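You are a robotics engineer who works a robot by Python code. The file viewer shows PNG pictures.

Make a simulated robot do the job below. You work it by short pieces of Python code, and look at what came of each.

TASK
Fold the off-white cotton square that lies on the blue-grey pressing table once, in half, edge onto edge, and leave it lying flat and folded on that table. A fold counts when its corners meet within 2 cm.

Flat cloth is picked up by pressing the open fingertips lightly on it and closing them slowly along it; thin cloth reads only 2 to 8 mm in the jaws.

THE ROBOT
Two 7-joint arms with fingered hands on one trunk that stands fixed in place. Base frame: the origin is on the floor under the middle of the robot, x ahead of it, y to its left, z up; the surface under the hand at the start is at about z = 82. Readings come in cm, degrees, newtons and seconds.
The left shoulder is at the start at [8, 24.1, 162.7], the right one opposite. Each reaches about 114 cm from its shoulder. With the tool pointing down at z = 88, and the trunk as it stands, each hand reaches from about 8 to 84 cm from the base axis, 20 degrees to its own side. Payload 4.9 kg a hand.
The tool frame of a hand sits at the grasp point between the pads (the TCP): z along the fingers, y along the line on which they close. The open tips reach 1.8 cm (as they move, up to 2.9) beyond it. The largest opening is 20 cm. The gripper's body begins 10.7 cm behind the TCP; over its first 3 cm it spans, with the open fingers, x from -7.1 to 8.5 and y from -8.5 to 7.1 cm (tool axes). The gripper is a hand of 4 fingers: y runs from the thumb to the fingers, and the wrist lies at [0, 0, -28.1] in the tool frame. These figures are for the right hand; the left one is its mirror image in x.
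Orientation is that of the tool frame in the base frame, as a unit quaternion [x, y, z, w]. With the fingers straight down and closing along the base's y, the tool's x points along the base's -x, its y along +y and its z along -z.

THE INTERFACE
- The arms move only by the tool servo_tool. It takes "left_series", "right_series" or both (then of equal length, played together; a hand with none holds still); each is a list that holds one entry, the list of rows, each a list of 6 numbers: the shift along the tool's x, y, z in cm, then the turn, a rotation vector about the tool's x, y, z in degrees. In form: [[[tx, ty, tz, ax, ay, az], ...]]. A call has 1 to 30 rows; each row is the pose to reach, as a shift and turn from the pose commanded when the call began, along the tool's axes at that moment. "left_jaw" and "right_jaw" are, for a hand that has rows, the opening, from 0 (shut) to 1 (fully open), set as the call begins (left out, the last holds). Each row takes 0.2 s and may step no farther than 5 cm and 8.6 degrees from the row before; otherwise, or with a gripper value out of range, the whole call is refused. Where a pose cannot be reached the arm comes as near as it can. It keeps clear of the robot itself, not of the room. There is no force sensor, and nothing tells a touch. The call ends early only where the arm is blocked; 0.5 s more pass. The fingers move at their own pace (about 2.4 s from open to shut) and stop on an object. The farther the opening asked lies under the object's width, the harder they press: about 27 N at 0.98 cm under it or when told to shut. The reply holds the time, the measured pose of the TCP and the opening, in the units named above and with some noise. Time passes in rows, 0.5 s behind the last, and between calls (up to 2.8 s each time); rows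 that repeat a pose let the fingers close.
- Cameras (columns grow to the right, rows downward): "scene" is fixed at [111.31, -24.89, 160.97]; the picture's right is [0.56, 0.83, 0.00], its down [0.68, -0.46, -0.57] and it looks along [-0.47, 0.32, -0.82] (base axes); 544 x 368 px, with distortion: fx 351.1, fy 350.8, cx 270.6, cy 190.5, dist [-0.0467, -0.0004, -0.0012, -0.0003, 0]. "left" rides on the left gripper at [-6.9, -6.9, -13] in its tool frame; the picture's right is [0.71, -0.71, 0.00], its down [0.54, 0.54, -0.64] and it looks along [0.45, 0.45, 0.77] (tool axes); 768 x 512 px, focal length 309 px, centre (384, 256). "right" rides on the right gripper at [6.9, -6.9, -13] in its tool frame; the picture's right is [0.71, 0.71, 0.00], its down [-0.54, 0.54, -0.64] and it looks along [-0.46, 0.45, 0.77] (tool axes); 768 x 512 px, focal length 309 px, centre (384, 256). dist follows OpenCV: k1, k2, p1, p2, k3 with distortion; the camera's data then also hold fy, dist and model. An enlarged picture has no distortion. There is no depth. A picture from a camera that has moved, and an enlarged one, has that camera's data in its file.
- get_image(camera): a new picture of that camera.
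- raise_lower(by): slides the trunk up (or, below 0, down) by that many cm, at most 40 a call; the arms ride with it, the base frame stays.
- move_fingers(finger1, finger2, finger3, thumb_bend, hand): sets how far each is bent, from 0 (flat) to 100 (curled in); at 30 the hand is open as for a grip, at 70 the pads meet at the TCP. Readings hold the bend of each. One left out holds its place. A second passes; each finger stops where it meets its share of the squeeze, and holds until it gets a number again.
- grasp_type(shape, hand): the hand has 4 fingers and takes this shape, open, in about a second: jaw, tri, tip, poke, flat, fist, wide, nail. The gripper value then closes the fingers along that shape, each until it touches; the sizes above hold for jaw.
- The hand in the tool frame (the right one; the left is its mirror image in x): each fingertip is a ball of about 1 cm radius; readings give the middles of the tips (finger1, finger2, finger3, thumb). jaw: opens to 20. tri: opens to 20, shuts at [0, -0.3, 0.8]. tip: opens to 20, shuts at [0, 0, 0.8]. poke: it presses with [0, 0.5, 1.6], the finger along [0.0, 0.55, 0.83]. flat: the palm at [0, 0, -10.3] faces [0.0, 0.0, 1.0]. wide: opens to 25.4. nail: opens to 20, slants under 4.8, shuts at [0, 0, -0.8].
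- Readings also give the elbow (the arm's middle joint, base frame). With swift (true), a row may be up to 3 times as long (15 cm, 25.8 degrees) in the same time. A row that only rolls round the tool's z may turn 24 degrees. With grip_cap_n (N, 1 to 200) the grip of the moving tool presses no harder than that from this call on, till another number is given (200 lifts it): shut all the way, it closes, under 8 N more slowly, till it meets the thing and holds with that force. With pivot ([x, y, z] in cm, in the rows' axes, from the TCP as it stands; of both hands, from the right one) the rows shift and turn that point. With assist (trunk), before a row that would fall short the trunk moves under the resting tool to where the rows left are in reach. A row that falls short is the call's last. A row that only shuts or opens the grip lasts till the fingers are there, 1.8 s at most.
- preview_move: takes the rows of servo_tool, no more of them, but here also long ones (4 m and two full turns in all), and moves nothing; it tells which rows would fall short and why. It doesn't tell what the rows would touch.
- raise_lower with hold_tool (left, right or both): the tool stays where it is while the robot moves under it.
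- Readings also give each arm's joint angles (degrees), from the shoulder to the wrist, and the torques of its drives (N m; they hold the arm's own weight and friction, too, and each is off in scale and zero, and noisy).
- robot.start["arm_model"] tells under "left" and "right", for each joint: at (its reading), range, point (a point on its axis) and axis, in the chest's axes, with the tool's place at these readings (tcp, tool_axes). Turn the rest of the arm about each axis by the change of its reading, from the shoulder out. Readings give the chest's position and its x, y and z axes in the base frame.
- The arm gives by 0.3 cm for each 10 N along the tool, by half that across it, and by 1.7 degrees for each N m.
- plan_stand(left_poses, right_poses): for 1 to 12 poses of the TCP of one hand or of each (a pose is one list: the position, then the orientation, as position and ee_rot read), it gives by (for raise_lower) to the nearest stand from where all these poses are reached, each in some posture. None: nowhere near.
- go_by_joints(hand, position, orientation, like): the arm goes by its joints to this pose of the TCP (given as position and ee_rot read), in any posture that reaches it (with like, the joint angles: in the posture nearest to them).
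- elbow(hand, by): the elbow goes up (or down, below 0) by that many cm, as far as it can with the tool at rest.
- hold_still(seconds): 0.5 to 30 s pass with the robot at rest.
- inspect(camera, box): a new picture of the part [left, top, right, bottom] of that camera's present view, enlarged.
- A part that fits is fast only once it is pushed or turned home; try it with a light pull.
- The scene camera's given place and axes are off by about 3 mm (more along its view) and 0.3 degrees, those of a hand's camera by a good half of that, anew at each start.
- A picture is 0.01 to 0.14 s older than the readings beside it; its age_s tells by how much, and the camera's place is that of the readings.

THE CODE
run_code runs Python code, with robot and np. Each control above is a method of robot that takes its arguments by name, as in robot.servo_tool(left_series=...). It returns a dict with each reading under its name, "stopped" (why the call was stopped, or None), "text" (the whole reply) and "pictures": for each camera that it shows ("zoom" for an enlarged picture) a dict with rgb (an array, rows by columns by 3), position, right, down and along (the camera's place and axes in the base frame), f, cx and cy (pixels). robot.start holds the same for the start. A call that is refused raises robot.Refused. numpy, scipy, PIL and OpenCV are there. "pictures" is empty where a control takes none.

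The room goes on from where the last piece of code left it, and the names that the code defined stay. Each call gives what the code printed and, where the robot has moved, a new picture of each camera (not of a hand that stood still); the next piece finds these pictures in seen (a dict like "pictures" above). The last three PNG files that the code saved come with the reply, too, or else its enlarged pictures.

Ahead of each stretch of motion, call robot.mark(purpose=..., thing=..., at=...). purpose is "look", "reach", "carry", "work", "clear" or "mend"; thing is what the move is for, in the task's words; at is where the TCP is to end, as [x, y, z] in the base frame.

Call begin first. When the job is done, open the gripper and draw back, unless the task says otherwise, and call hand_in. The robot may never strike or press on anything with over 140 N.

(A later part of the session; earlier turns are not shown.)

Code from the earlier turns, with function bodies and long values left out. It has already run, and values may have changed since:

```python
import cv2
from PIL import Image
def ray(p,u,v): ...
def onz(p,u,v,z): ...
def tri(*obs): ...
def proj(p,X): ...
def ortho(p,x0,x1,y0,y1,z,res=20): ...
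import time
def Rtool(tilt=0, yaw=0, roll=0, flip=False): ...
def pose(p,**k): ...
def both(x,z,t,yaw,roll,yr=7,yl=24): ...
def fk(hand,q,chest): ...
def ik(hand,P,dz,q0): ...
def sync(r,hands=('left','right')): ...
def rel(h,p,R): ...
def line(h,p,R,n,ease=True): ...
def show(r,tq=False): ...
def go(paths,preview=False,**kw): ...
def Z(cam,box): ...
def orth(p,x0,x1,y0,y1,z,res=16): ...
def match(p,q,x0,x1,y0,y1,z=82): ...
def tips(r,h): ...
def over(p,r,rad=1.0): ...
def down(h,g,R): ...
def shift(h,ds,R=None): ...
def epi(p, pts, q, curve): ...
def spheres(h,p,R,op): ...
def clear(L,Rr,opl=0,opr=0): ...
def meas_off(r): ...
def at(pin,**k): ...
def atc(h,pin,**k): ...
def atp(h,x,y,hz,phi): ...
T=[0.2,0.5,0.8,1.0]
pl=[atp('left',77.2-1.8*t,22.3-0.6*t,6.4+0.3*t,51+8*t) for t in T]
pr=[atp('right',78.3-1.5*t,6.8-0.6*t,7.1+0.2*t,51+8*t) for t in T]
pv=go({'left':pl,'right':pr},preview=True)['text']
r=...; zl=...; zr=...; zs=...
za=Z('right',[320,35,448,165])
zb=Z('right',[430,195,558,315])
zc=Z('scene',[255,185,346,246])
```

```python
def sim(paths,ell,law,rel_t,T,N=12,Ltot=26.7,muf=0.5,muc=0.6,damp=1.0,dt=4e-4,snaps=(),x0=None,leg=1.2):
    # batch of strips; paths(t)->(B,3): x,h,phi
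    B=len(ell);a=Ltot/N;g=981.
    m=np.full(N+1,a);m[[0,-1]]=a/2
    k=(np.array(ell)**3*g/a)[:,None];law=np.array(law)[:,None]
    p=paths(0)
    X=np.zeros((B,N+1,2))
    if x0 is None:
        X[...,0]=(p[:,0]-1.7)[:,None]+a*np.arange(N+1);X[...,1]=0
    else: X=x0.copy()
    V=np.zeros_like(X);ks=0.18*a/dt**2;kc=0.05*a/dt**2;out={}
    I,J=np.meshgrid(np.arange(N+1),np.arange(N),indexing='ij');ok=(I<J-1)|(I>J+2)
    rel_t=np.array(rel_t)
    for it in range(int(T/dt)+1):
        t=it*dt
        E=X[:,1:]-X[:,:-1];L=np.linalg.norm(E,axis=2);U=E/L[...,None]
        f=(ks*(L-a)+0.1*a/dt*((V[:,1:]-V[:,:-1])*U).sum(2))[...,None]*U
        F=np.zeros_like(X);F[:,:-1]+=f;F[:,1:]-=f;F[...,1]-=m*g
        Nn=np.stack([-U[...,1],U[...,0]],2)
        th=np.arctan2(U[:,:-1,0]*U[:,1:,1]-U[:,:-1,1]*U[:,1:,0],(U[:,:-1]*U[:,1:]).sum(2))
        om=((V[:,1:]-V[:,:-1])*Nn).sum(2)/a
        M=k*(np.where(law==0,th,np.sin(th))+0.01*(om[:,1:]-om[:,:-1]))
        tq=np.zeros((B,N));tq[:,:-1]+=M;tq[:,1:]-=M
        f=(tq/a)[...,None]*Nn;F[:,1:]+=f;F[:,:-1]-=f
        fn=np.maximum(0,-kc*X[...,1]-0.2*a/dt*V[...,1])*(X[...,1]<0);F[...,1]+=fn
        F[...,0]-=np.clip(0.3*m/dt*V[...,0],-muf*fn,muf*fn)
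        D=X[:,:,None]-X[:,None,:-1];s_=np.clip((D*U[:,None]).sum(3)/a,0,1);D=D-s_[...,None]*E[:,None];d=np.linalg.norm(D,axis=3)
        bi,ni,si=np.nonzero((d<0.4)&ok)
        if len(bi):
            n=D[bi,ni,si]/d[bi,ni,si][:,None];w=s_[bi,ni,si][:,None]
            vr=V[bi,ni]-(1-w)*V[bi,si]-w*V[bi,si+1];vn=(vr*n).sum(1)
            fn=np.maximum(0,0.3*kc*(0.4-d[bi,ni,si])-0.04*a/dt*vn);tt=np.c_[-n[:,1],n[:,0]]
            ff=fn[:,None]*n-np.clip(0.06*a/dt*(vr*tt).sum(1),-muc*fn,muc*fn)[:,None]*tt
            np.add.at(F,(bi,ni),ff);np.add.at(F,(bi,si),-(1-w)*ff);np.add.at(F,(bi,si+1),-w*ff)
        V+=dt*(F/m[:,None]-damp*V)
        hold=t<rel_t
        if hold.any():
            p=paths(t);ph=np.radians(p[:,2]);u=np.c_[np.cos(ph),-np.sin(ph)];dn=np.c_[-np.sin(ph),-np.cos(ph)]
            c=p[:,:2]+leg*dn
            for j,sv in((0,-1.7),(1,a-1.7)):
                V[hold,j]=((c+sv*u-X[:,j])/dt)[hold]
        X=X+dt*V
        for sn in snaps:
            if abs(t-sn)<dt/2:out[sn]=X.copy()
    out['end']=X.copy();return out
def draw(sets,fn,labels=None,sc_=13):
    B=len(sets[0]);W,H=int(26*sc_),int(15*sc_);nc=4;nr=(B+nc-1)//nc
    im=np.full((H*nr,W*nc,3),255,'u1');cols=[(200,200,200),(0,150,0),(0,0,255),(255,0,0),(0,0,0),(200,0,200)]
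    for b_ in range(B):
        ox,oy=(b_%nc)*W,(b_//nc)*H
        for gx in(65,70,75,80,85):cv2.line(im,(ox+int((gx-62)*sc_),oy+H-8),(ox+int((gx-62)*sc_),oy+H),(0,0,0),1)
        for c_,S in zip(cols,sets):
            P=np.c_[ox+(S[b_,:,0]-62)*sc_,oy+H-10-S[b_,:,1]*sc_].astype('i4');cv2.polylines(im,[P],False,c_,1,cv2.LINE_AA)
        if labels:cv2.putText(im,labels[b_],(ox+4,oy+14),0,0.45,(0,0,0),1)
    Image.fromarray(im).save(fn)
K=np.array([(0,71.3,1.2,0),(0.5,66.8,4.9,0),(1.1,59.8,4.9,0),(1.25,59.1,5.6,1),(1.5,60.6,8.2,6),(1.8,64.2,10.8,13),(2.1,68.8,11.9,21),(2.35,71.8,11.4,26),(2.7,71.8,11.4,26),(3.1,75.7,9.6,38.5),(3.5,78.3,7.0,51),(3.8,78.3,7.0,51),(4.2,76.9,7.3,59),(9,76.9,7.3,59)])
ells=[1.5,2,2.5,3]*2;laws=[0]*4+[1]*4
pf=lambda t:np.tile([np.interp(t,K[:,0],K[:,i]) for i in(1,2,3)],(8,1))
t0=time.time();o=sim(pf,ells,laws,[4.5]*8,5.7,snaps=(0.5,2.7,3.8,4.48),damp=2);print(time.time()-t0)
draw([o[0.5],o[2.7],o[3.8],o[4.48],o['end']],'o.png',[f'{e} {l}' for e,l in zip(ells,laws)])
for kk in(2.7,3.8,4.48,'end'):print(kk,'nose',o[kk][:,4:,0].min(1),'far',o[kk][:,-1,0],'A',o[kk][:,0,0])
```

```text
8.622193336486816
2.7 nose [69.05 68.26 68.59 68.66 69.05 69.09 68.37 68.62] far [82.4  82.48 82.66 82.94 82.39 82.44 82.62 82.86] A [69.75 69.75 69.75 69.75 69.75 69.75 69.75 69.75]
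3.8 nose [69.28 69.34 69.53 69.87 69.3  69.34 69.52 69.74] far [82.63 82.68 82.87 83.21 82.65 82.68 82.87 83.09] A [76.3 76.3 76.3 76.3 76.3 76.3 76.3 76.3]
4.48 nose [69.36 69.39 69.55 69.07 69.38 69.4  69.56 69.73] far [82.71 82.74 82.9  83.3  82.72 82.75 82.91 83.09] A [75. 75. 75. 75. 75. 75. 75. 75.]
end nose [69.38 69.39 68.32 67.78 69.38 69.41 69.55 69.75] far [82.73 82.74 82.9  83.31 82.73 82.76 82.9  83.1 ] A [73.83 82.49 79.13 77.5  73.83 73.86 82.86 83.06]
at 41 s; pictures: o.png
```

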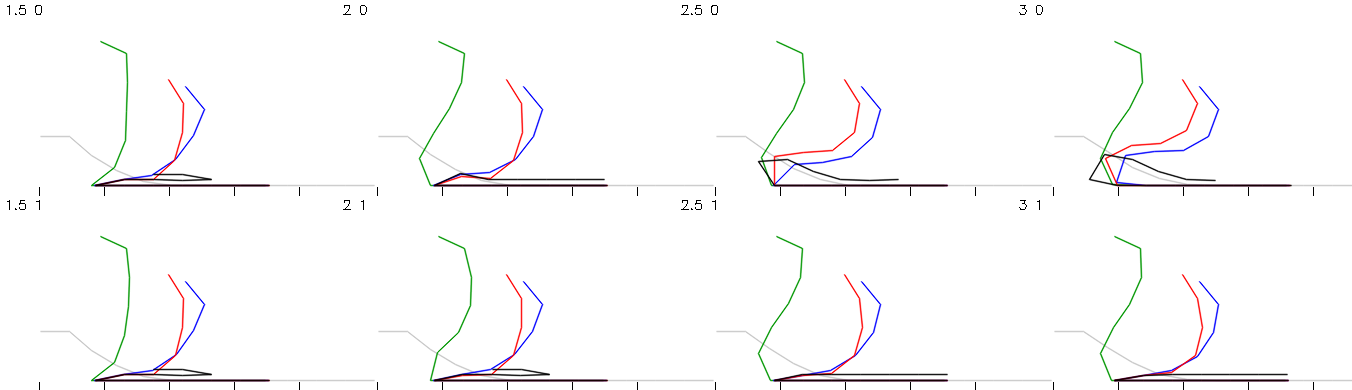

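```python
import itertools
cases=list(itertools.product((3,5,7),(76.5,78.5,80.5,82.5),(2.2,2.6,3.0)))
def mk(cases):
    ends=np.array([(x,h,46+(h-3)*3) for h,x,e in cases])
    def pf(t):
        if t<3.8:return np.tile([np.interp(t,K[:,0],K[:,i]) for i in(1,2,3)],(len(cases),1))
        u=min(1,(t-3.8)/0.6);return (1-u)*np.array([78.3,7,51])+u*ends
    return pf
res={}
for N in(11,12,14):
    o=sim(mk(cases),[c[2] for c in cases],[0]*len(cases),[4.7]*len(cases),5.8,N=N,snaps=(4.68,),damp=3,dt=5e-4)
    res[N]=(o[4.68][:,-1,0]-o[4.68][:,4:,0].min(1),o['end'][:,0,0]-o['end'][:,-1,0])
for i,c in enumerate(cases):print(c,' | '.join('bottom %.1f miss %5.1f'%(res[N][0][i],res[N][1][i]) for N in res))
```

```text
(3, 76.5, 2.2) bottom 12.1 miss   1.9 | bottom 13.4 miss  -0.5 | bottom 13.4 miss  -2.1
(3, 76.5, 2.6) bottom 12.1 miss   1.4 | bottom 13.3 miss  -1.1 | bottom 15.0 miss  -4.5
(3, 76.5, 3.0) bottom 14.6 miss  -4.2 | bottom 15.2 miss  -5.1 | bottom 15.1 miss  -4.5
(3, 78.5, 2.2) bottom 12.1 miss   2.2 | bottom 13.4 miss  -1.2 | bottom 13.4 miss  -2.0
(3, 78.5, 2.6) bottom 12.1 miss   1.7 | bottom 13.4 miss  -1.5 | bottom 13.4 miss  -2.6
(3, 78.5, 3.0) bottom 14.0 miss  -3.2 | bottom 13.4 miss  -2.8 | bottom 13.7 miss  -3.4
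(3, 80.5, 2.2) bottom 12.1 miss   0.9 | bottom 13.3 miss  -0.4 | bottom 13.3 miss  -0.8
(3, 80.5, 2.6) bottom 12.1 miss   1.2 | bottom 13.2 miss  -1.0 | bottom 13.0 miss  -0.5
(3, 80.5, 3.0) bottom 12.1 miss  -0.1 | bottom 13.1 miss  -0.7 | bottom 13.0 miss  -0.6
(3, 82.5, 2.2) bottom 12.1 miss   2.2 | bottom 11.2 miss   2.3 | bottom 11.4 miss   1.9
(3, 82.5, 2.6) bottom 12.1 miss   1.7 | bottom 11.3 miss   2.2 | bottom 11.5 miss   1.4
(3, 82.5, 3.0) bottom 12.1 miss   1.3 | bottom 11.5 miss   1.4 | bottom 11.8 miss   0.5
(5, 76.5, 2.2) bottom 12.1 miss   2.2 | bottom 13.4 miss  -0.5 | bottom 13.4 miss  -1.4
(5, 76.5, 2.6) bottom 12.1 miss   1.7 | bottom 13.4 miss  -1.5 | bottom 14.8 miss  -4.4
(5, 76.5, 3.0) bottom 14.6 miss  -4.2 | bottom 15.0 miss  -5.8 | bottom 15.0 miss  -5.5
(5, 78.5, 2.2) bottom 12.1 miss   2.2 | bottom 13.4 miss  -0.5 | bottom 13.3 miss  -0.9
(5, 78.5, 2.6) bottom 12.1 miss   1.4 | bottom 13.3 miss  -1.1 | bottom 13.2 miss  -0.8
(5, 78.5, 3.0) bottom 13.3 miss  -2.5 | bottom 13.3 miss  -2.5 | bottom 13.6 miss  -3.5
(5, 80.5, 2.2) bottom 12.1 miss   2.2 | bottom 11.5 miss   1.7 | bottom 11.5 miss   1.9
(5, 80.5, 2.6) bottom 12.1 miss   1.7 | bottom 11.5 miss   1.6 | bottom 11.8 miss   1.1
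(5, 80.5, 3.0) bottom 12.1 miss   0.8 | bottom 11.9 miss   0.9 | bottom 12.2 miss   0.3
(5, 82.5, 2.2) bottom 12.1 miss   2.2 | bottom 11.1 miss   4.1 | bottom 11.4 miss   3.1
(5, 82.5, 2.6) bottom 10.8 miss   2.2 | bottom 11.1 miss   3.4 | bottom 11.3 miss   3.3
(5, 82.5, 3.0) bottom 10.9 miss   2.6 | bottom 11.1 miss   2.8 | bottom 11.2 miss   3.4
(7, 76.5, 2.2) bottom 12.1 miss   2.2 | bottom 13.4 miss  -0.4 | bottom 13.4 miss  -2.0
(7, 76.5, 2.6) bottom 12.1 miss   1.7 | bottom 14.2 miss  -5.2 | bottom 14.6 miss  -5.3
(7, 76.5, 3.0) bottom 14.6 miss  -5.6 | bottom 14.8 miss  -7.0 | bottom 14.9 miss  -7.7
(7, 78.5, 2.2) bottom 12.1 miss   2.2 | bottom 13.3 miss  -0.5 | bottom 13.3 miss  -1.1
(7, 78.5, 2.6) bottom 12.1 miss   1.7 | bottom 13.3 miss  -1.5 | bottom 13.3 miss  -2.6
(7, 78.5, 3.0) bottom 13.4 miss  -3.6 | bottom 13.3 miss  -3.7 | bottom 13.5 miss  -4.2
(7, 80.5, 2.2) bottom 12.1 miss   2.2 | bottom 11.1 miss   4.1 | bottom 11.4 miss   3.0
(7, 80.5, 2.6) bottom 12.1 miss   1.7 | bottom 11.1 miss   3.5 | bottom 11.4 miss   1.3
(7, 80.5, 3.0) bottom 12.1 miss   0.5 | bottom 12.4 miss  -0.6 | bottom 12.6 miss  -0.7
(7, 82.5, 2.2) bottom 9.7 miss   7.0 | bottom 11.1 miss   4.1 | bottom 10.0 miss   5.3
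(7, 82.5, 2.6) bottom 9.7 miss   6.6 | bottom 11.1 miss   3.5 | bottom 9.8 miss   5.1
(7, 82.5, 3.0) bottom 9.7 miss   4.9 | bottom 11.0 miss   3.4 | bottom 10.8 miss   3.7
at 41 s; pictures: none, as the robot has not moved
```

```python
T=[0.15,0.4,0.65,0.87,1.0]
pl=[atp('left',75.4-2.8*t,21.7-0.1*t,6.7+0.5*t,59-6*t) for t in T];pr=[atp('right',76.8-0.3*t,6.2+0.3*t,7.3-0.2*t,59-2*t) for t in T]
print([clear(l,q) for l,q in zip(pl,pr)])
pv=go({'left':pl,'right':pr},preview=True)['text'];print(pv)
if pv.startswith('every row'):
    robot.mark(purpose='work',thing='off-white cotton square, line the held edge up with the far edge',at=list(map(float,pl[-1][0])))
    r=go({'left':pl,'right':pr})
    show(r,True)
    zs=Z('scene',[255,140,385,255]);zr=Z('right',[250,0,600,330]);zl=Z('left',[200,0,640,320])
    Image.fromarray(ortho(zr,64,86,-2,31,83.7,28)).save('o.png');Image.fromarray(zr['rgb']).save('o2.png');Image.fromarray(zs['rgb']).save('o3.png')
```

```text
[3.53, 3.71, 3.75, 3.41, 3.24]
every row is in reach
left fingertips at the last pose, as now bent (base frame): [[85.8, 21.0, 87.9], [72.7, 22.5, 89.1], [60.1, 22.7, 93.4], [72.6, 20.8, 89.5]]
right fingertips at the last pose, as now bent (base frame): [[64.2, 5.7, 94.2], [76.4, 7.7, 89.3], [89.4, 7.2, 86.9], [76.5, 6.0, 89.2]]
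t 41.9 stopped None
left [72.89, 21.84, 90.52] err [ 0.08 -0.02  0.31] [-0.43 -0.52 -0.17] gap 0.0 tips [[-13.15, -0.01, -0.35], [-0.03, 0.92, 1.32], [13.2, -0.07, -0.29], [-0.04, -0.95, 1.22]] bend [15.0, 66.0, 15.0, 71.0]
   q [28.9, 46.7, -48.6, 76.0, 48.5, -115.2, 113.0] tq [-1.97, 32.63, 9.0, 10.38, 0.65, -0.19, -0.23]
right [76.88, 6.46, 90.42] err [0.05 0.36 0.56] [ 0.41 -0.07  0.45] gap 0.01 tips [[13.2, -0.04, -0.21], [0.02, 0.95, 1.31], [-13.09, -0.02, -0.2], [-0.05, -0.71, 1.04]] bend [15.0, 65.0, 15.0, 70.0]
   q [-25.9, 56.3, 20.1, 43.0, -3.3, -111.1, -76.7] tq [1.39, 36.35, -3.63, 8.28, 0.17, -0.86, -0.2]
at 42 s; pictures: scene, right, left, o.png, o2.png, o3.png
```

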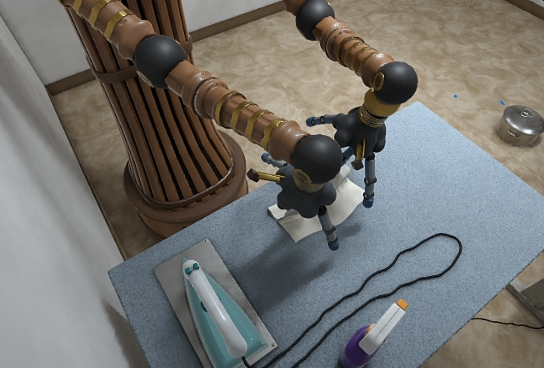

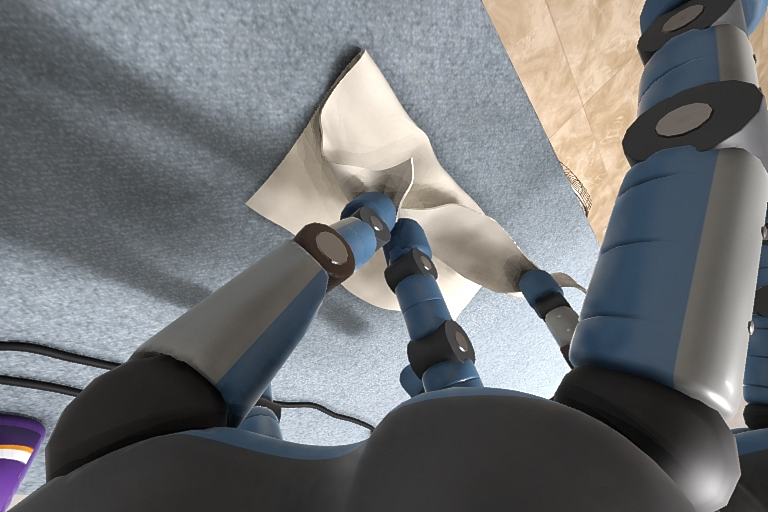

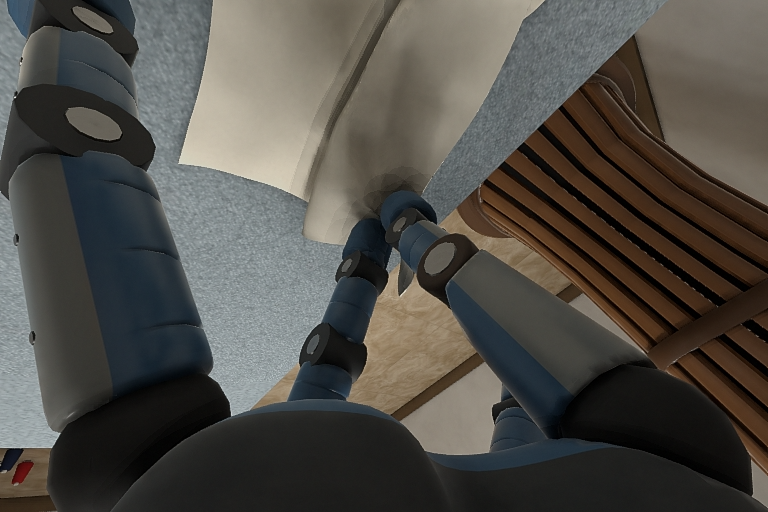

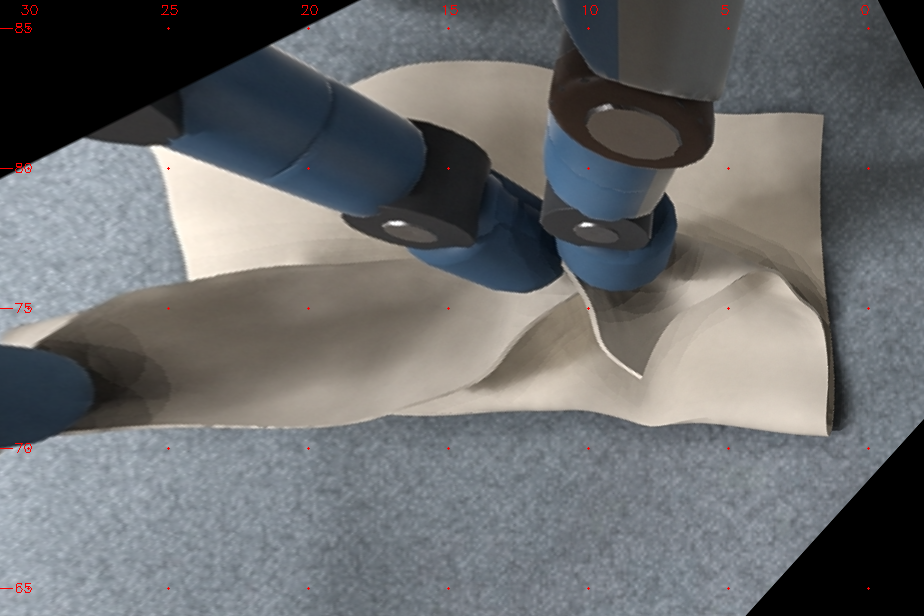

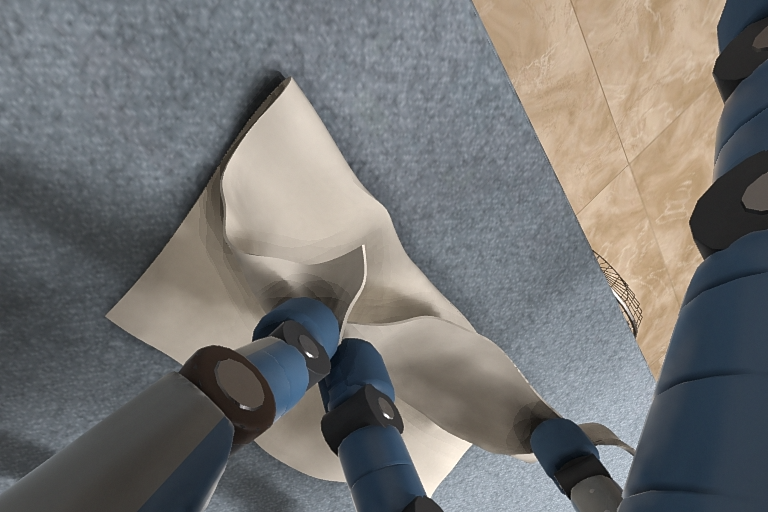

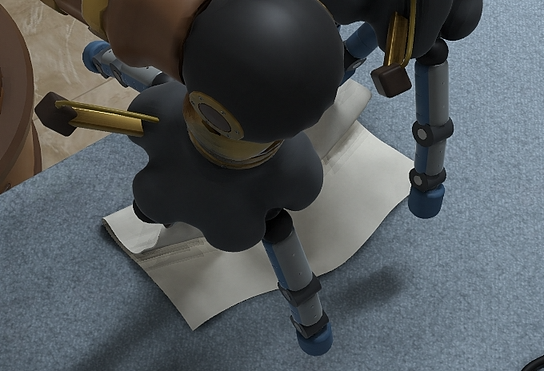

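```python
XL=[(72.2,7.9,49),(71.3,8.7,44),(70.1,9.1,38),(68.7,9.1,32),(67.4,8.8,27),(66.6,8.5,24)]
XR=[(75.9,7.8,53),(74.7,8.9,48),(73.1,9.8,42),(71.3,10.3,36),(69.6,10.4,30),(68.5,10.2,26)]
pl=[atp('left',x,21.6+0.1*i,hz,ph) for i,(x,hz,ph) in enumerate(XL)];pr=[atp('right',x,6.5+0.05*i,hz,ph) for i,(x,hz,ph) in enumerate(XR)]
print([clear(l,q) for l,q in zip(pl,pr)])
pv=go({'left':pl,'right':pr},preview=True)['text'];print(pv)
def look3():
    global zs,zr,zl
    zs=Z('scene',[250,130,385,255]);zr=Z('right',[230,0,600,340]);zl=Z('left',[200,0,640,320])
    Image.fromarray(ortho(zr,62,86,-2,31,83.5,26)).save('o.png');Image.fromarray(zr['rgb']).save('o2.png');Image.fromarray(zs['rgb']).save('o3.png')
if pv.startswith('every row'):
    robot.mark(purpose='mend',thing='off-white cotton square, bring the fold line back to the middle',at=list(map(float,pl[-1][0])))
    r=go({'left':pl,'right':pr})
    show(r,True);look3()
```

```text
[3.26, 3.38, 3.54, 3.7, 3.82, 3.73]
every row is in reach
left fingertips at the last pose, as now bent (base frame): [[78.9, 21.6, 95.8], [66.8, 23.0, 90.4], [53.7, 23.1, 88.1], [66.6, 21.3, 90.7]]
right fingertips at the last pose, as now bent (base frame): [[55.4, 5.9, 90.2], [68.4, 7.9, 92.3], [80.8, 7.3, 97.0], [68.5, 6.2, 92.3]]
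t 43.8 stopped None
left [66.34, 22.32, 91.73] err [ 0.1  -0.04  0.24] [-0.06 -0.09 -0.04] gap 0.0 tips [[-13.15, -0.01, -0.35], [-0.12, 0.98, 1.22], [13.2, -0.07, -0.29], [-0.04, -0.95, 1.22]] bend [15.0, 66.0, 15.0, 71.0]
   q [58.2, 33.5, -72.5, 114.4, 35.8, -101.3, 116.5] tq [-2.1, 18.93, 9.7, 10.5, 0.18, 0.74, -0.04]
right [68.2, 6.59, 93.39] err [-0.02  0.24  0.42] [ 0.52 -0.4   0.18] gap 0.01 tips [[12.35, 0.02, 0.17], [-0.04, 1.07, 1.28], [-12.3, -0.01, 0.34], [-0.05, -0.71, 1.04]] bend [21.0, 66.0, 21.0, 70.0]
   q [-40.0, 26.7, 18.0, 100.9, -4.9, -109.0, -73.9] tq [0.78, 25.32, -3.59, 8.92, -0.1, 0.55, -0.22]
at 44 s; pictures: scene, right, left, o.png, o2.png, o3.png
```

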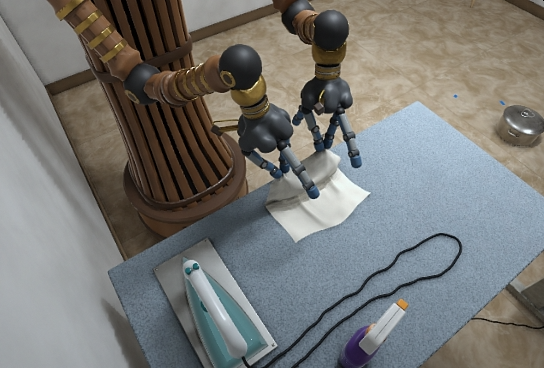

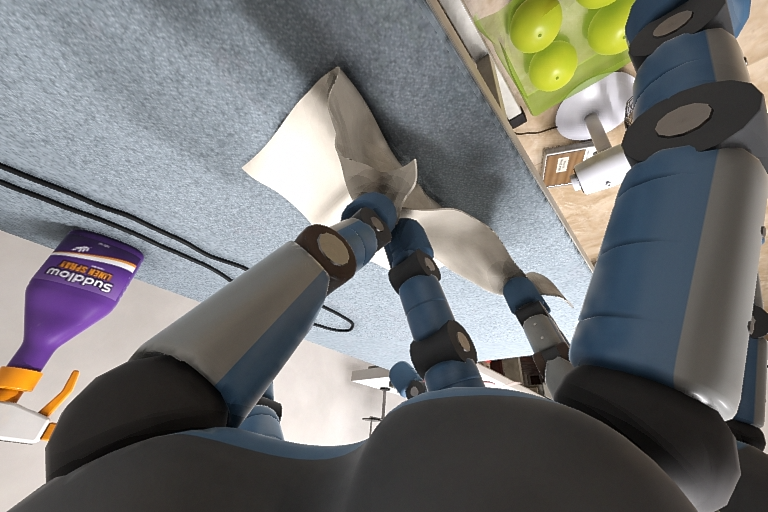

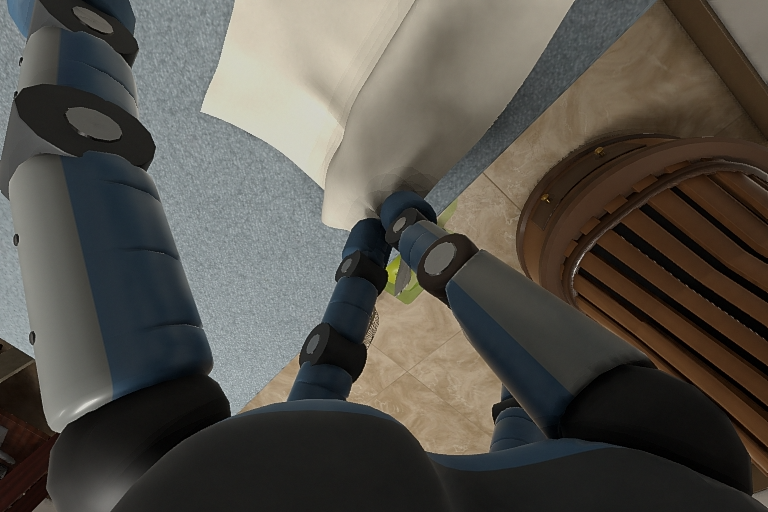

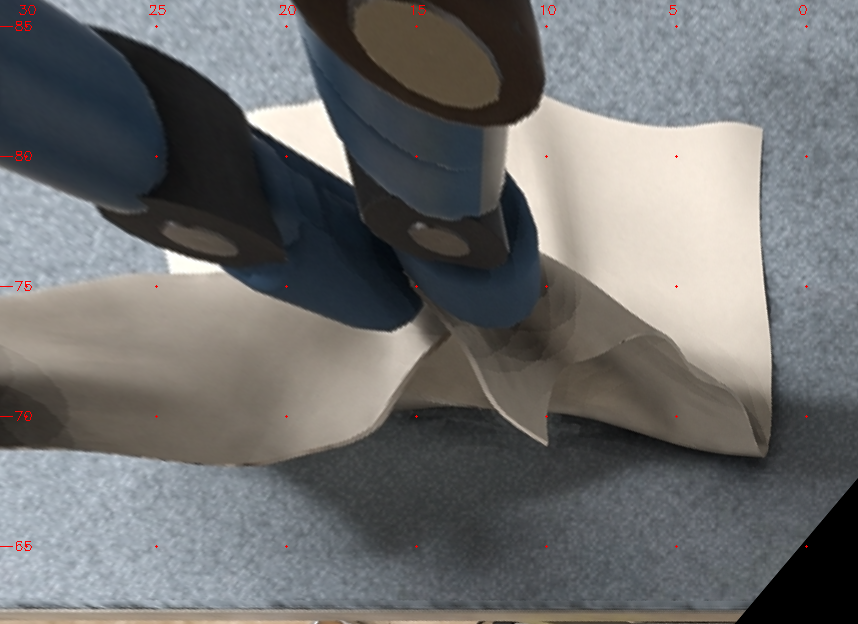

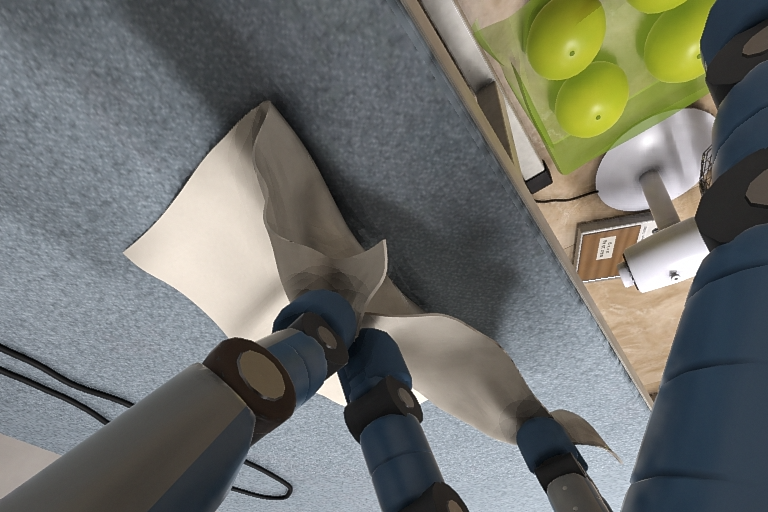

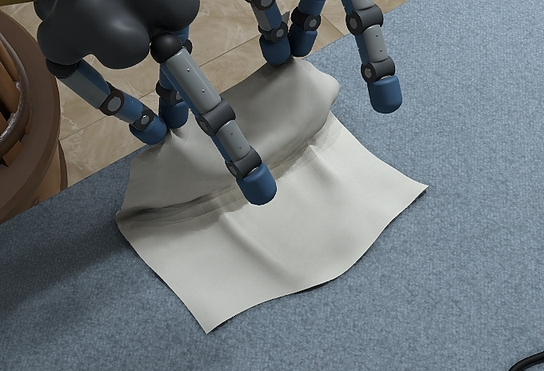

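```python
S5=dict(seen)
zs2=Z('scene',[295,125,386,205]);zl2=Z('left',[270,130,420,280])
print('bellyL',tri((zs,339,88),(S5['left'],323,222)))
print('C',tri((zs,429,186),(S5['left'],201,110)),'D',tri((zs,207,334),(zr,123,253)))
print('noseR',tri((zs,116,219),(zr,268,101)))
Image.fromarray(zs2['rgb']).resize((816,int(816*zs2['rgb'].shape[0]/zs2['rgb'].shape[1])),Image.LANCZOS).save('o.png');Image.fromarray(zl2['rgb']).save('o2.png')
Image.fromarray(np.hstack([ortho(zs,62,86,-2,31,82.4,20),ortho(S5['left'],62,86,-2,31,82.4,20)])).save('o3.png')
```

```text
bellyL (array([69.76, 27.09, 84.87]), [0.2, 0.2])
C (array([82.18, 27.57, 82.77]), [0.29, 0.29]) D (array([82.56,  2.15, 82.23]), [0.13, 0.13])
noseR (array([68.95,  1.99, 82.67]), [0.2, 0.2])
at 44 s; pictures: o.png, o2.png, o3.png
```

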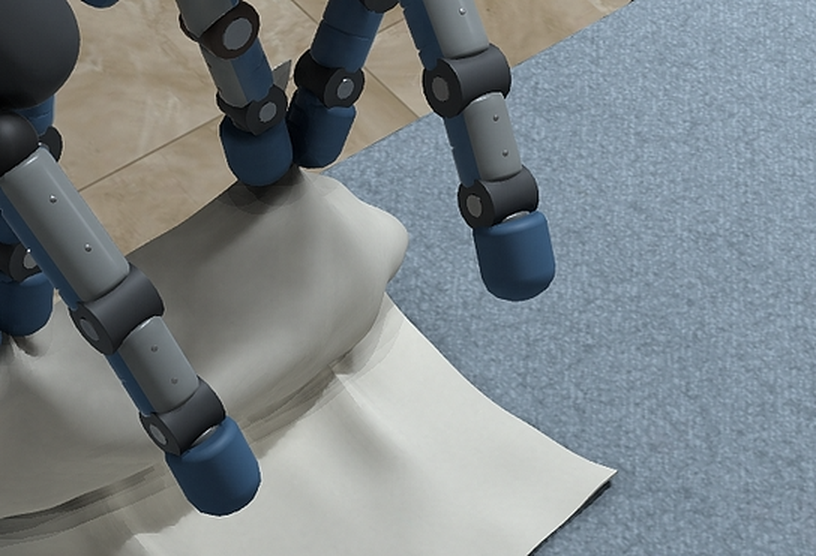

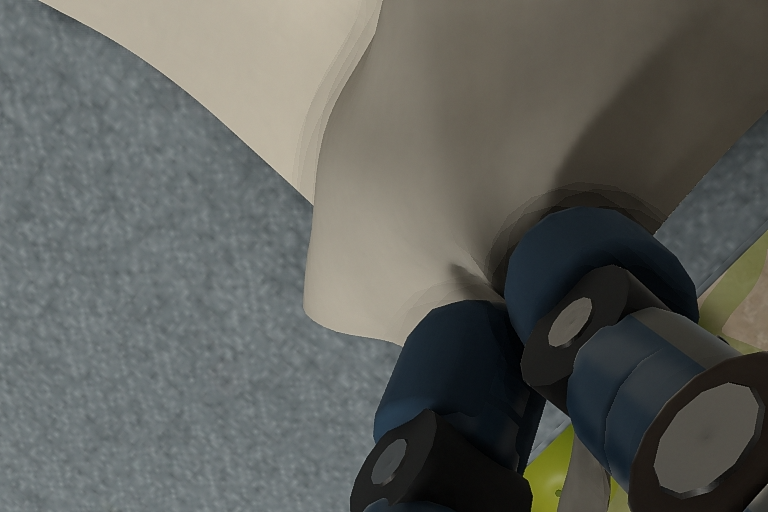

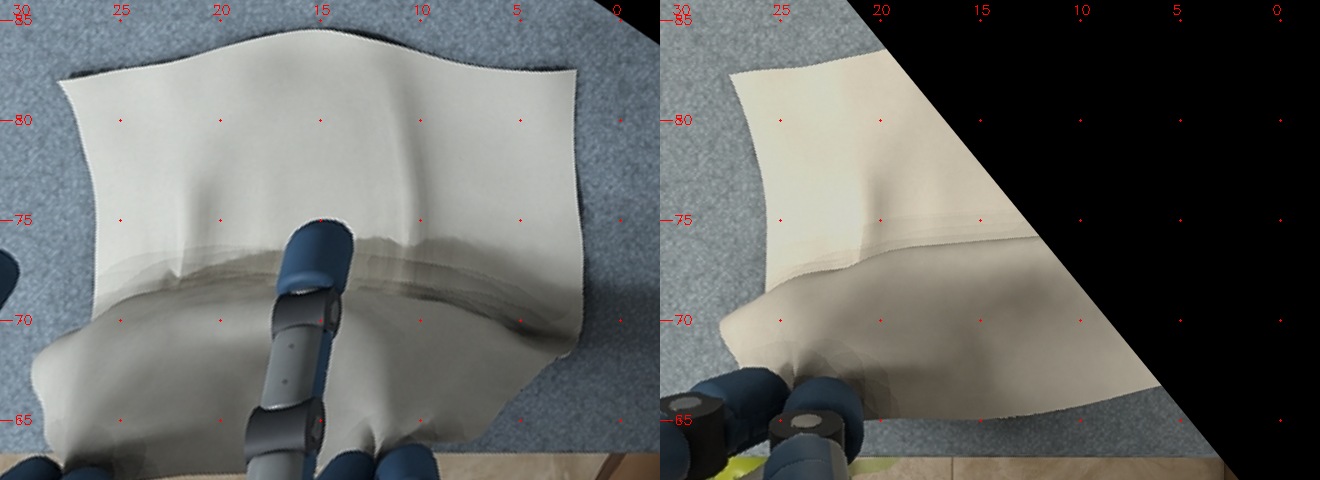

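```python
off={'left':np.array([0.08,-0.02,0.27]),'right':np.array([0.03,0.3,0.52])}
XL=[(67.4,8.6,26),(68.9,8.6,30),(70.6,8.4,35),(72.2,7.9,41),(73.6,7.2,47),(74.7,6.4,52),(75.3,5.8,55)]
XR=[(69.3,10.2,28),(70.8,10.1,32),(72.5,9.7,37),(74.1,9.0,42),(75.5,8.1,47.5),(76.5,7.2,52),(77.1,6.5,55)]
pl=[atp('left',x,22.1,hz,ph) for i,(x,hz,ph) in enumerate(XL)];pr=[atp('right',x,6.75,hz,ph) for i,(x,hz,ph) in enumerate(XR)]
print([clear(l,q) for l,q in zip(pl,pr)])
pv=go({'left':pl,'right':pr},preview=True)['text'];print(pv)
if pv.startswith('every row'):
    robot.mark(purpose='work',thing='off-white cotton square, fold the near edge onto the far edge',at=list(map(float,pr[-1][0])))
    r=go({'left':pl,'right':pr})
    show(r,True);look3()
```

```text
[3.7, 3.67, 3.63, 3.56, 3.51, 3.45, 3.44]
every row is in reach
left fingertips at the last pose, as now bent (base frame): [[88.5, 21.4, 86.1], [75.4, 22.9, 87.7], [62.9, 23.1, 92.5], [75.3, 21.2, 88.1]]
right fingertips at the last pose, as now bent (base frame): [[65.0, 5.9, 92.9], [77.0, 8.0, 88.7], [89.8, 7.4, 86.7], [77.1, 6.3, 88.6]]
t 45.9 stopped None
left [75.63, 22.21, 89.28] err [ 0.12 -0.07  0.45] [-0.39 -0.44 -0.21] gap 0.0 tips [[-12.71, 0.01, 0.06], [0.0, 0.8, 1.2], [12.55, 0.0, 0.09], [0.01, -0.8, 1.17]] bend [19.0, 66.0, 19.0, 75.0]
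   q [28.8, 54.2, -57.6, 65.3, 57.8, -108.3, 112.7] tq [-1.8, 34.38, 9.93, 8.61, 0.62, -0.1, -0.12]
right [77.34, 6.55, 89.79] err [-0.02  0.28  0.51] [ 0.48 -0.29  0.73] gap 0.01 tips [[11.84, 0.03, 0.52], [-0.04, 1.07, 1.28], [-11.71, 0.06, 0.58], [-0.03, -0.64, 1.06]] bend [24.0, 65.0, 25.0, 70.0]
   q [-26.4, 55.0, 19.9, 45.1, -3.4, -109.9, -77.1] tq [0.66, 36.3, -3.5, 8.67, 0.3, -0.86, -0.18]
at 46 s; pictures: scene, right, left, o.png, o2.png, o3.png
```

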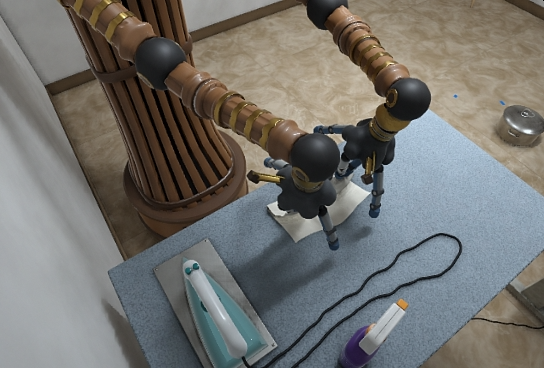

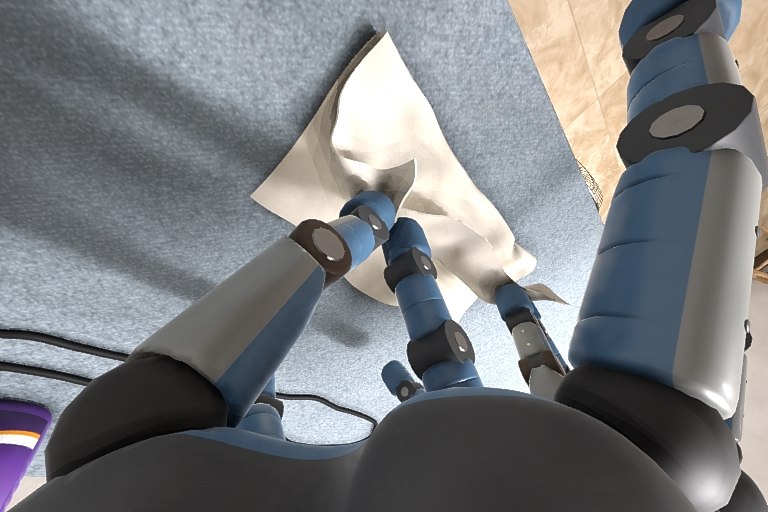

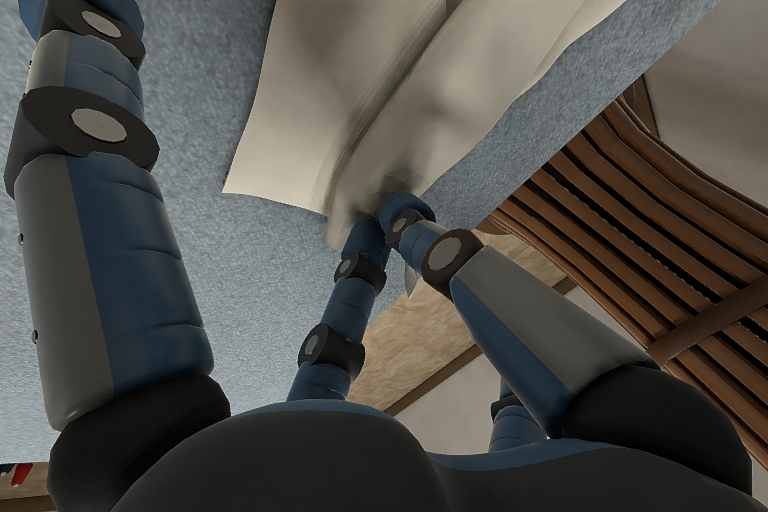

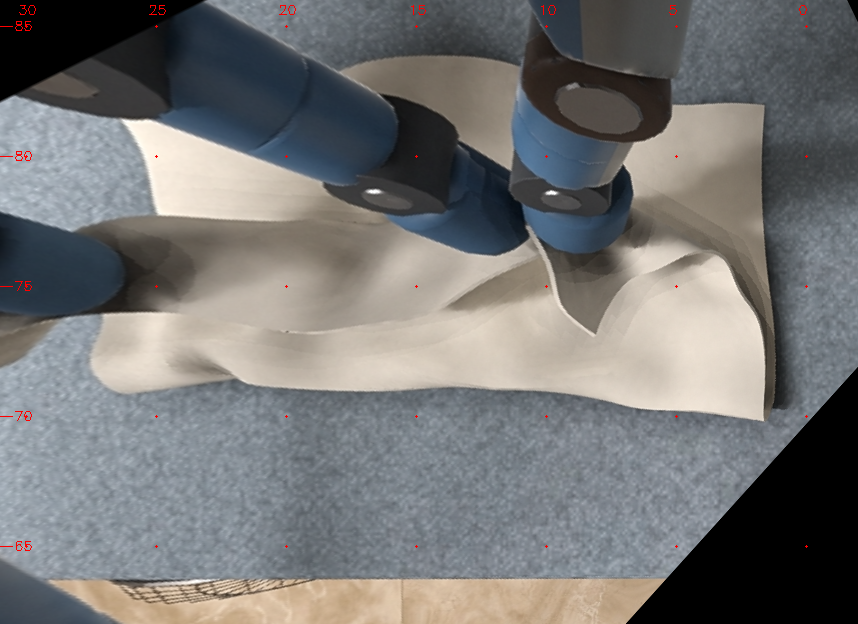

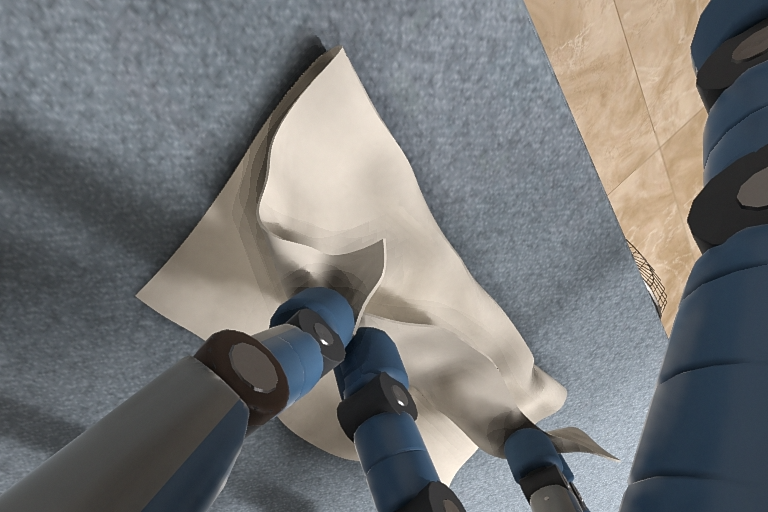

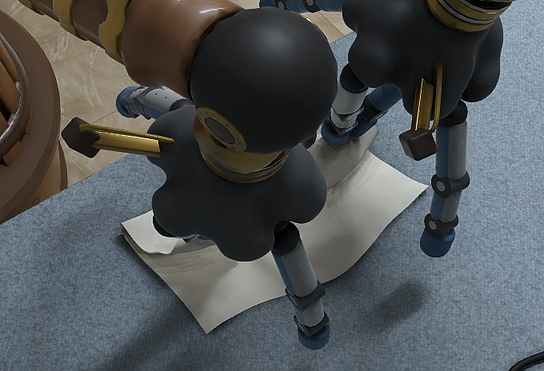

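```python
S6=dict(seen)
print('bellyL',tri((zs,377,128),(S6['left'],328,246)))
print('B',tri((zr,619,461),(S6['left'],409,298)))
print('noseR',tri((zs,121,224),(zr,343,47)))
zb=Z('right',[450,215,580,325]);zl2=Z('left',[300,180,430,310]);zs2=Z('scene',[310,140,385,205])
Image.fromarray(zb['rgb']).save('o.png');Image.fromarray(zl2['rgb']).save('o2.png');Image.fromarray(zs2['rgb']).save('o3.png')
print(tips(r,'left'))
```

```text
bellyL (array([76.61, 25.34, 86.9 ]), [0.3, 0.3])
B (array([72.19, 24.11, 90.25]), [0.18, 0.18])
noseR (array([69.74,  1.98, 82.96]), [0.2, 0.2])
[[87.92 21.36 86.15]
 [75.35 22.82 88.  ]
 [63.46 23.04 92.22]
 [75.31 21.25 88.29]]
at 46 s; pictures: o.png, o2.png, o3.png
```

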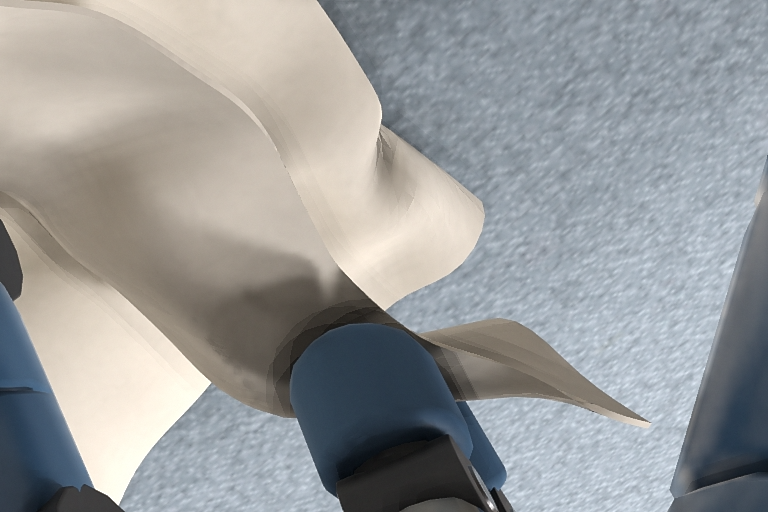

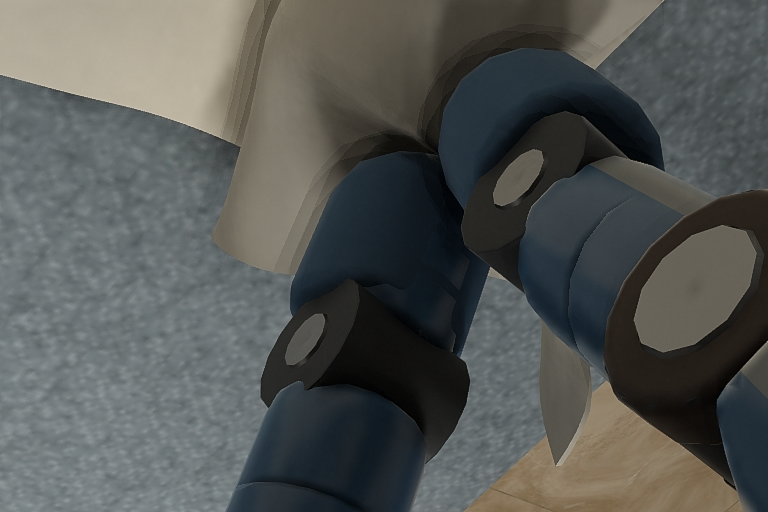

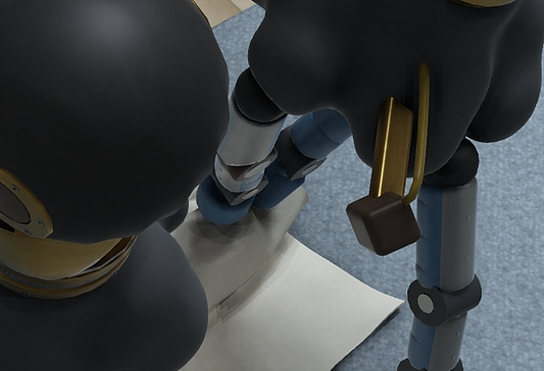

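```python
XL=[(75.4,22.1,5.8,55),(75.7,22.15,5.9,54),(76.4,22.3,6.5,52),(77.4,22.6,7.7,48),(78.3,23,9.3,44),(78.6,23.5,11.1,40),(78,24.2,12.9,36),(76.4,25,14.4,32),(74.2,25.7,15.4,28),(72.5,26,15.8,25)]
XR=[(77.35,6.75,6.5,55),(77.8,6.7,6.6,54),(78.4,6.55,7.1,52),(79.1,6.3,8.2,48),(79.6,5.9,9.7,44),(79.6,5.4,11.4,40),(78.7,4.7,13.1,36),(76.8,4,14.5,32),(74.4,3.3,15.4,28),(72.5,3,15.8,25)]
pl=[atp('left',*x) for x in XL];pr=[atp('right',*x) for x in XR]
print([clear(l,q,4.5,4.5) for l,q in zip(pl,pr)])
pv=go({'left':pl,'right':pr},preview=True)['text'];print(pv)
if pv.startswith('every row'):
    robot.mark(purpose='clear',thing='off-white cotton square',at=list(map(float,pr[-1][0])))
    r=go({'left':pl,'right':pr},left_jaw=0.225,right_jaw=0.225)
    show(r,True);look3()
```

```text
[1.72, 1.88, 2.09, 2.46, 3.09, 4.0, 5.35, 6.82, 8.21, 8.81]
every row is in reach
left fingertips at the last pose, as now bent (base frame): [[84.6, 25.4, 102.8], [72.6, 27.0, 97.7], [59.7, 27.0, 95.6], [72.4, 25.2, 98.1]]
right fingertips at the last pose, as now bent (base frame): [[60.0, 2.1, 95.4], [72.4, 3.9, 97.9], [84.3, 3.5, 102.4], [72.5, 2.2, 97.8]]
t 49.4 stopped None
left [72.15, 26.14, 99.08] err [ 0.03 -0.04  0.25] [-0.29 -0.39  0.11] gap 4.55 tips [[-14.43, 0.01, -1.11], [-0.03, 3.21, 0.85], [14.55, -0.08, -1.35], [-0.06, -3.24, 0.8]] bend [0.0, 61.0, 0.0, 61.0]
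   q [50.8, 44.5, -62.6, 107.6, 45.5, -103.8, 117.3] tq [-1.65, 24.99, 11.02, 8.89, 0.11, 0.9, -0.13]
right [71.95, 2.78, 99.05] err [-0.22  0.26  0.47] [ 0.45 -0.44  0.1 ] gap 4.56 tips [[14.48, -0.05, -1.25], [-0.02, 3.26, 0.69], [-14.56, 0.02, -1.22], [-0.01, -3.19, 0.85]] bend [0.0, 61.0, 0.0, 61.0]
   q [-34.2, 32.1, 16.9, 100.7, -5.1, -113.5, -78.8] tq [0.92, 27.31, -3.56, 7.78, -0.16, 0.8, -0.21]
at 49 s; pictures: scene, right, left, o.png, o2.png, o3.png
```

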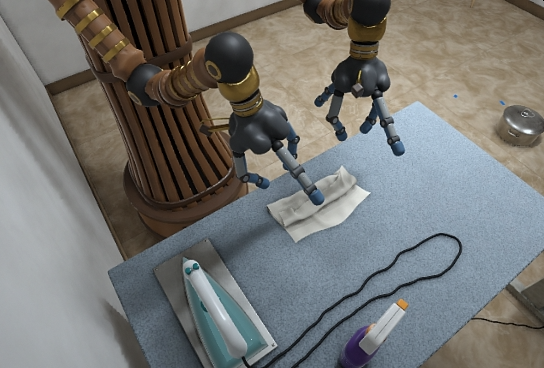

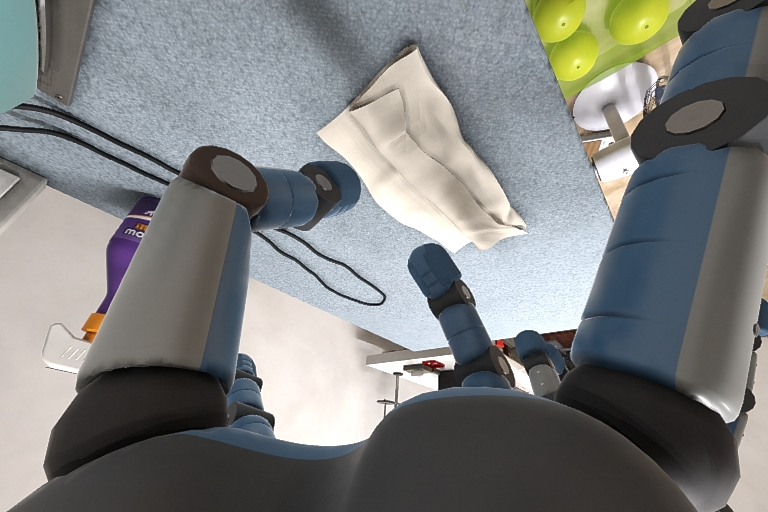

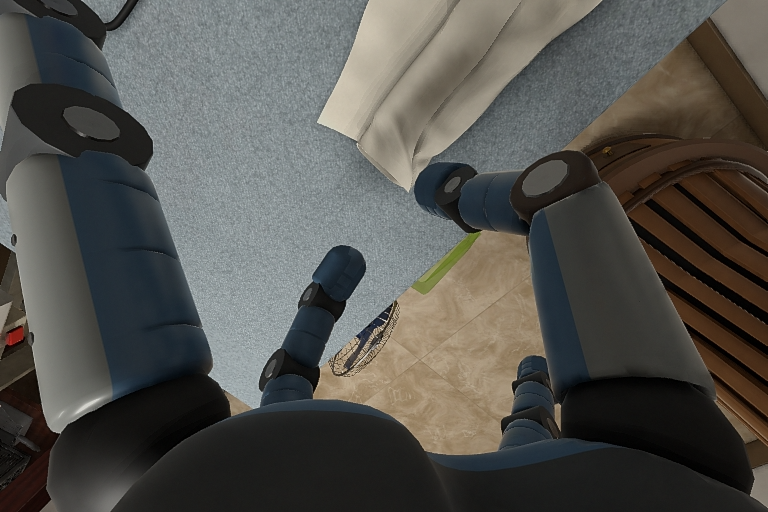

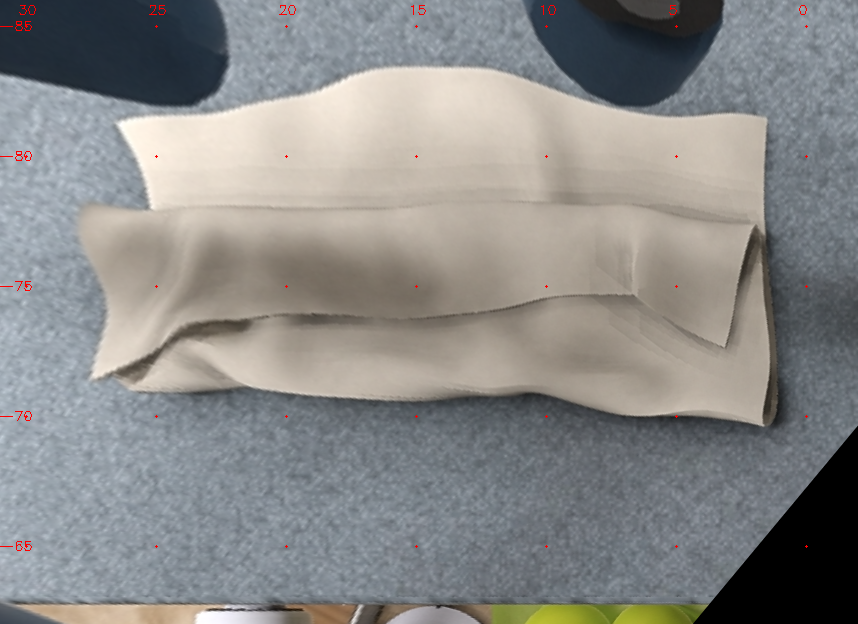

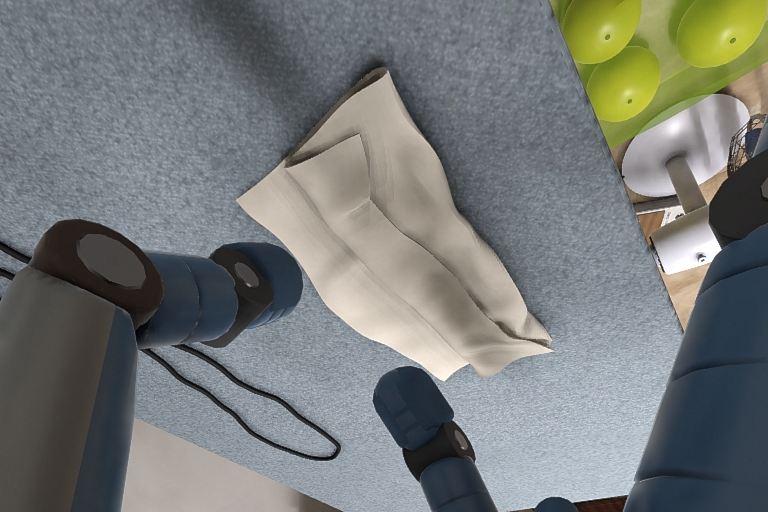

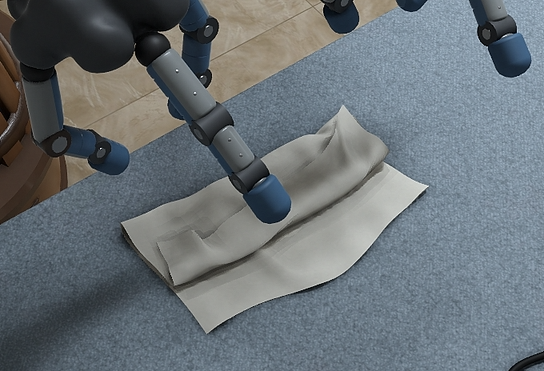

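```python
S7=dict(seen)
sa=Z('scene',[258,185,328,245]);sb=Z('scene',[310,155,380,215])
ra=Z('right',[310,35,450,165]);rb=Z('right',[430,150,558,270]);lb=Z('left',[310,80,460,210])
Image.fromarray(np.hstack([cv2.resize(sa['rgb'],None,fx=1.5,fy=1.5,interpolation=cv2.INTER_CUBIC),cv2.resize(sb['rgb'],(816,int(sa['rgb'].shape[0]*1.5)),interpolation=cv2.INTER_CUBIC)])).save('o.png') if False else None
print(sa['rgb'].shape,sb['rgb'].shape)
Image.fromarray(np.hstack([cv2.resize(x['rgb'],(816,552),interpolation=cv2.INTER_CUBIC) for x in(sa,sb)])).save('o.png')
Image.fromarray(np.hstack([ra['rgb'],rb['rgb']])).save('o2.png');Image.fromarray(lb['rgb']).save('o3.png')
```

```text
(371, 544, 3) (371, 544, 3)
at 49 s; pictures: o.png, o2.png, o3.png
```

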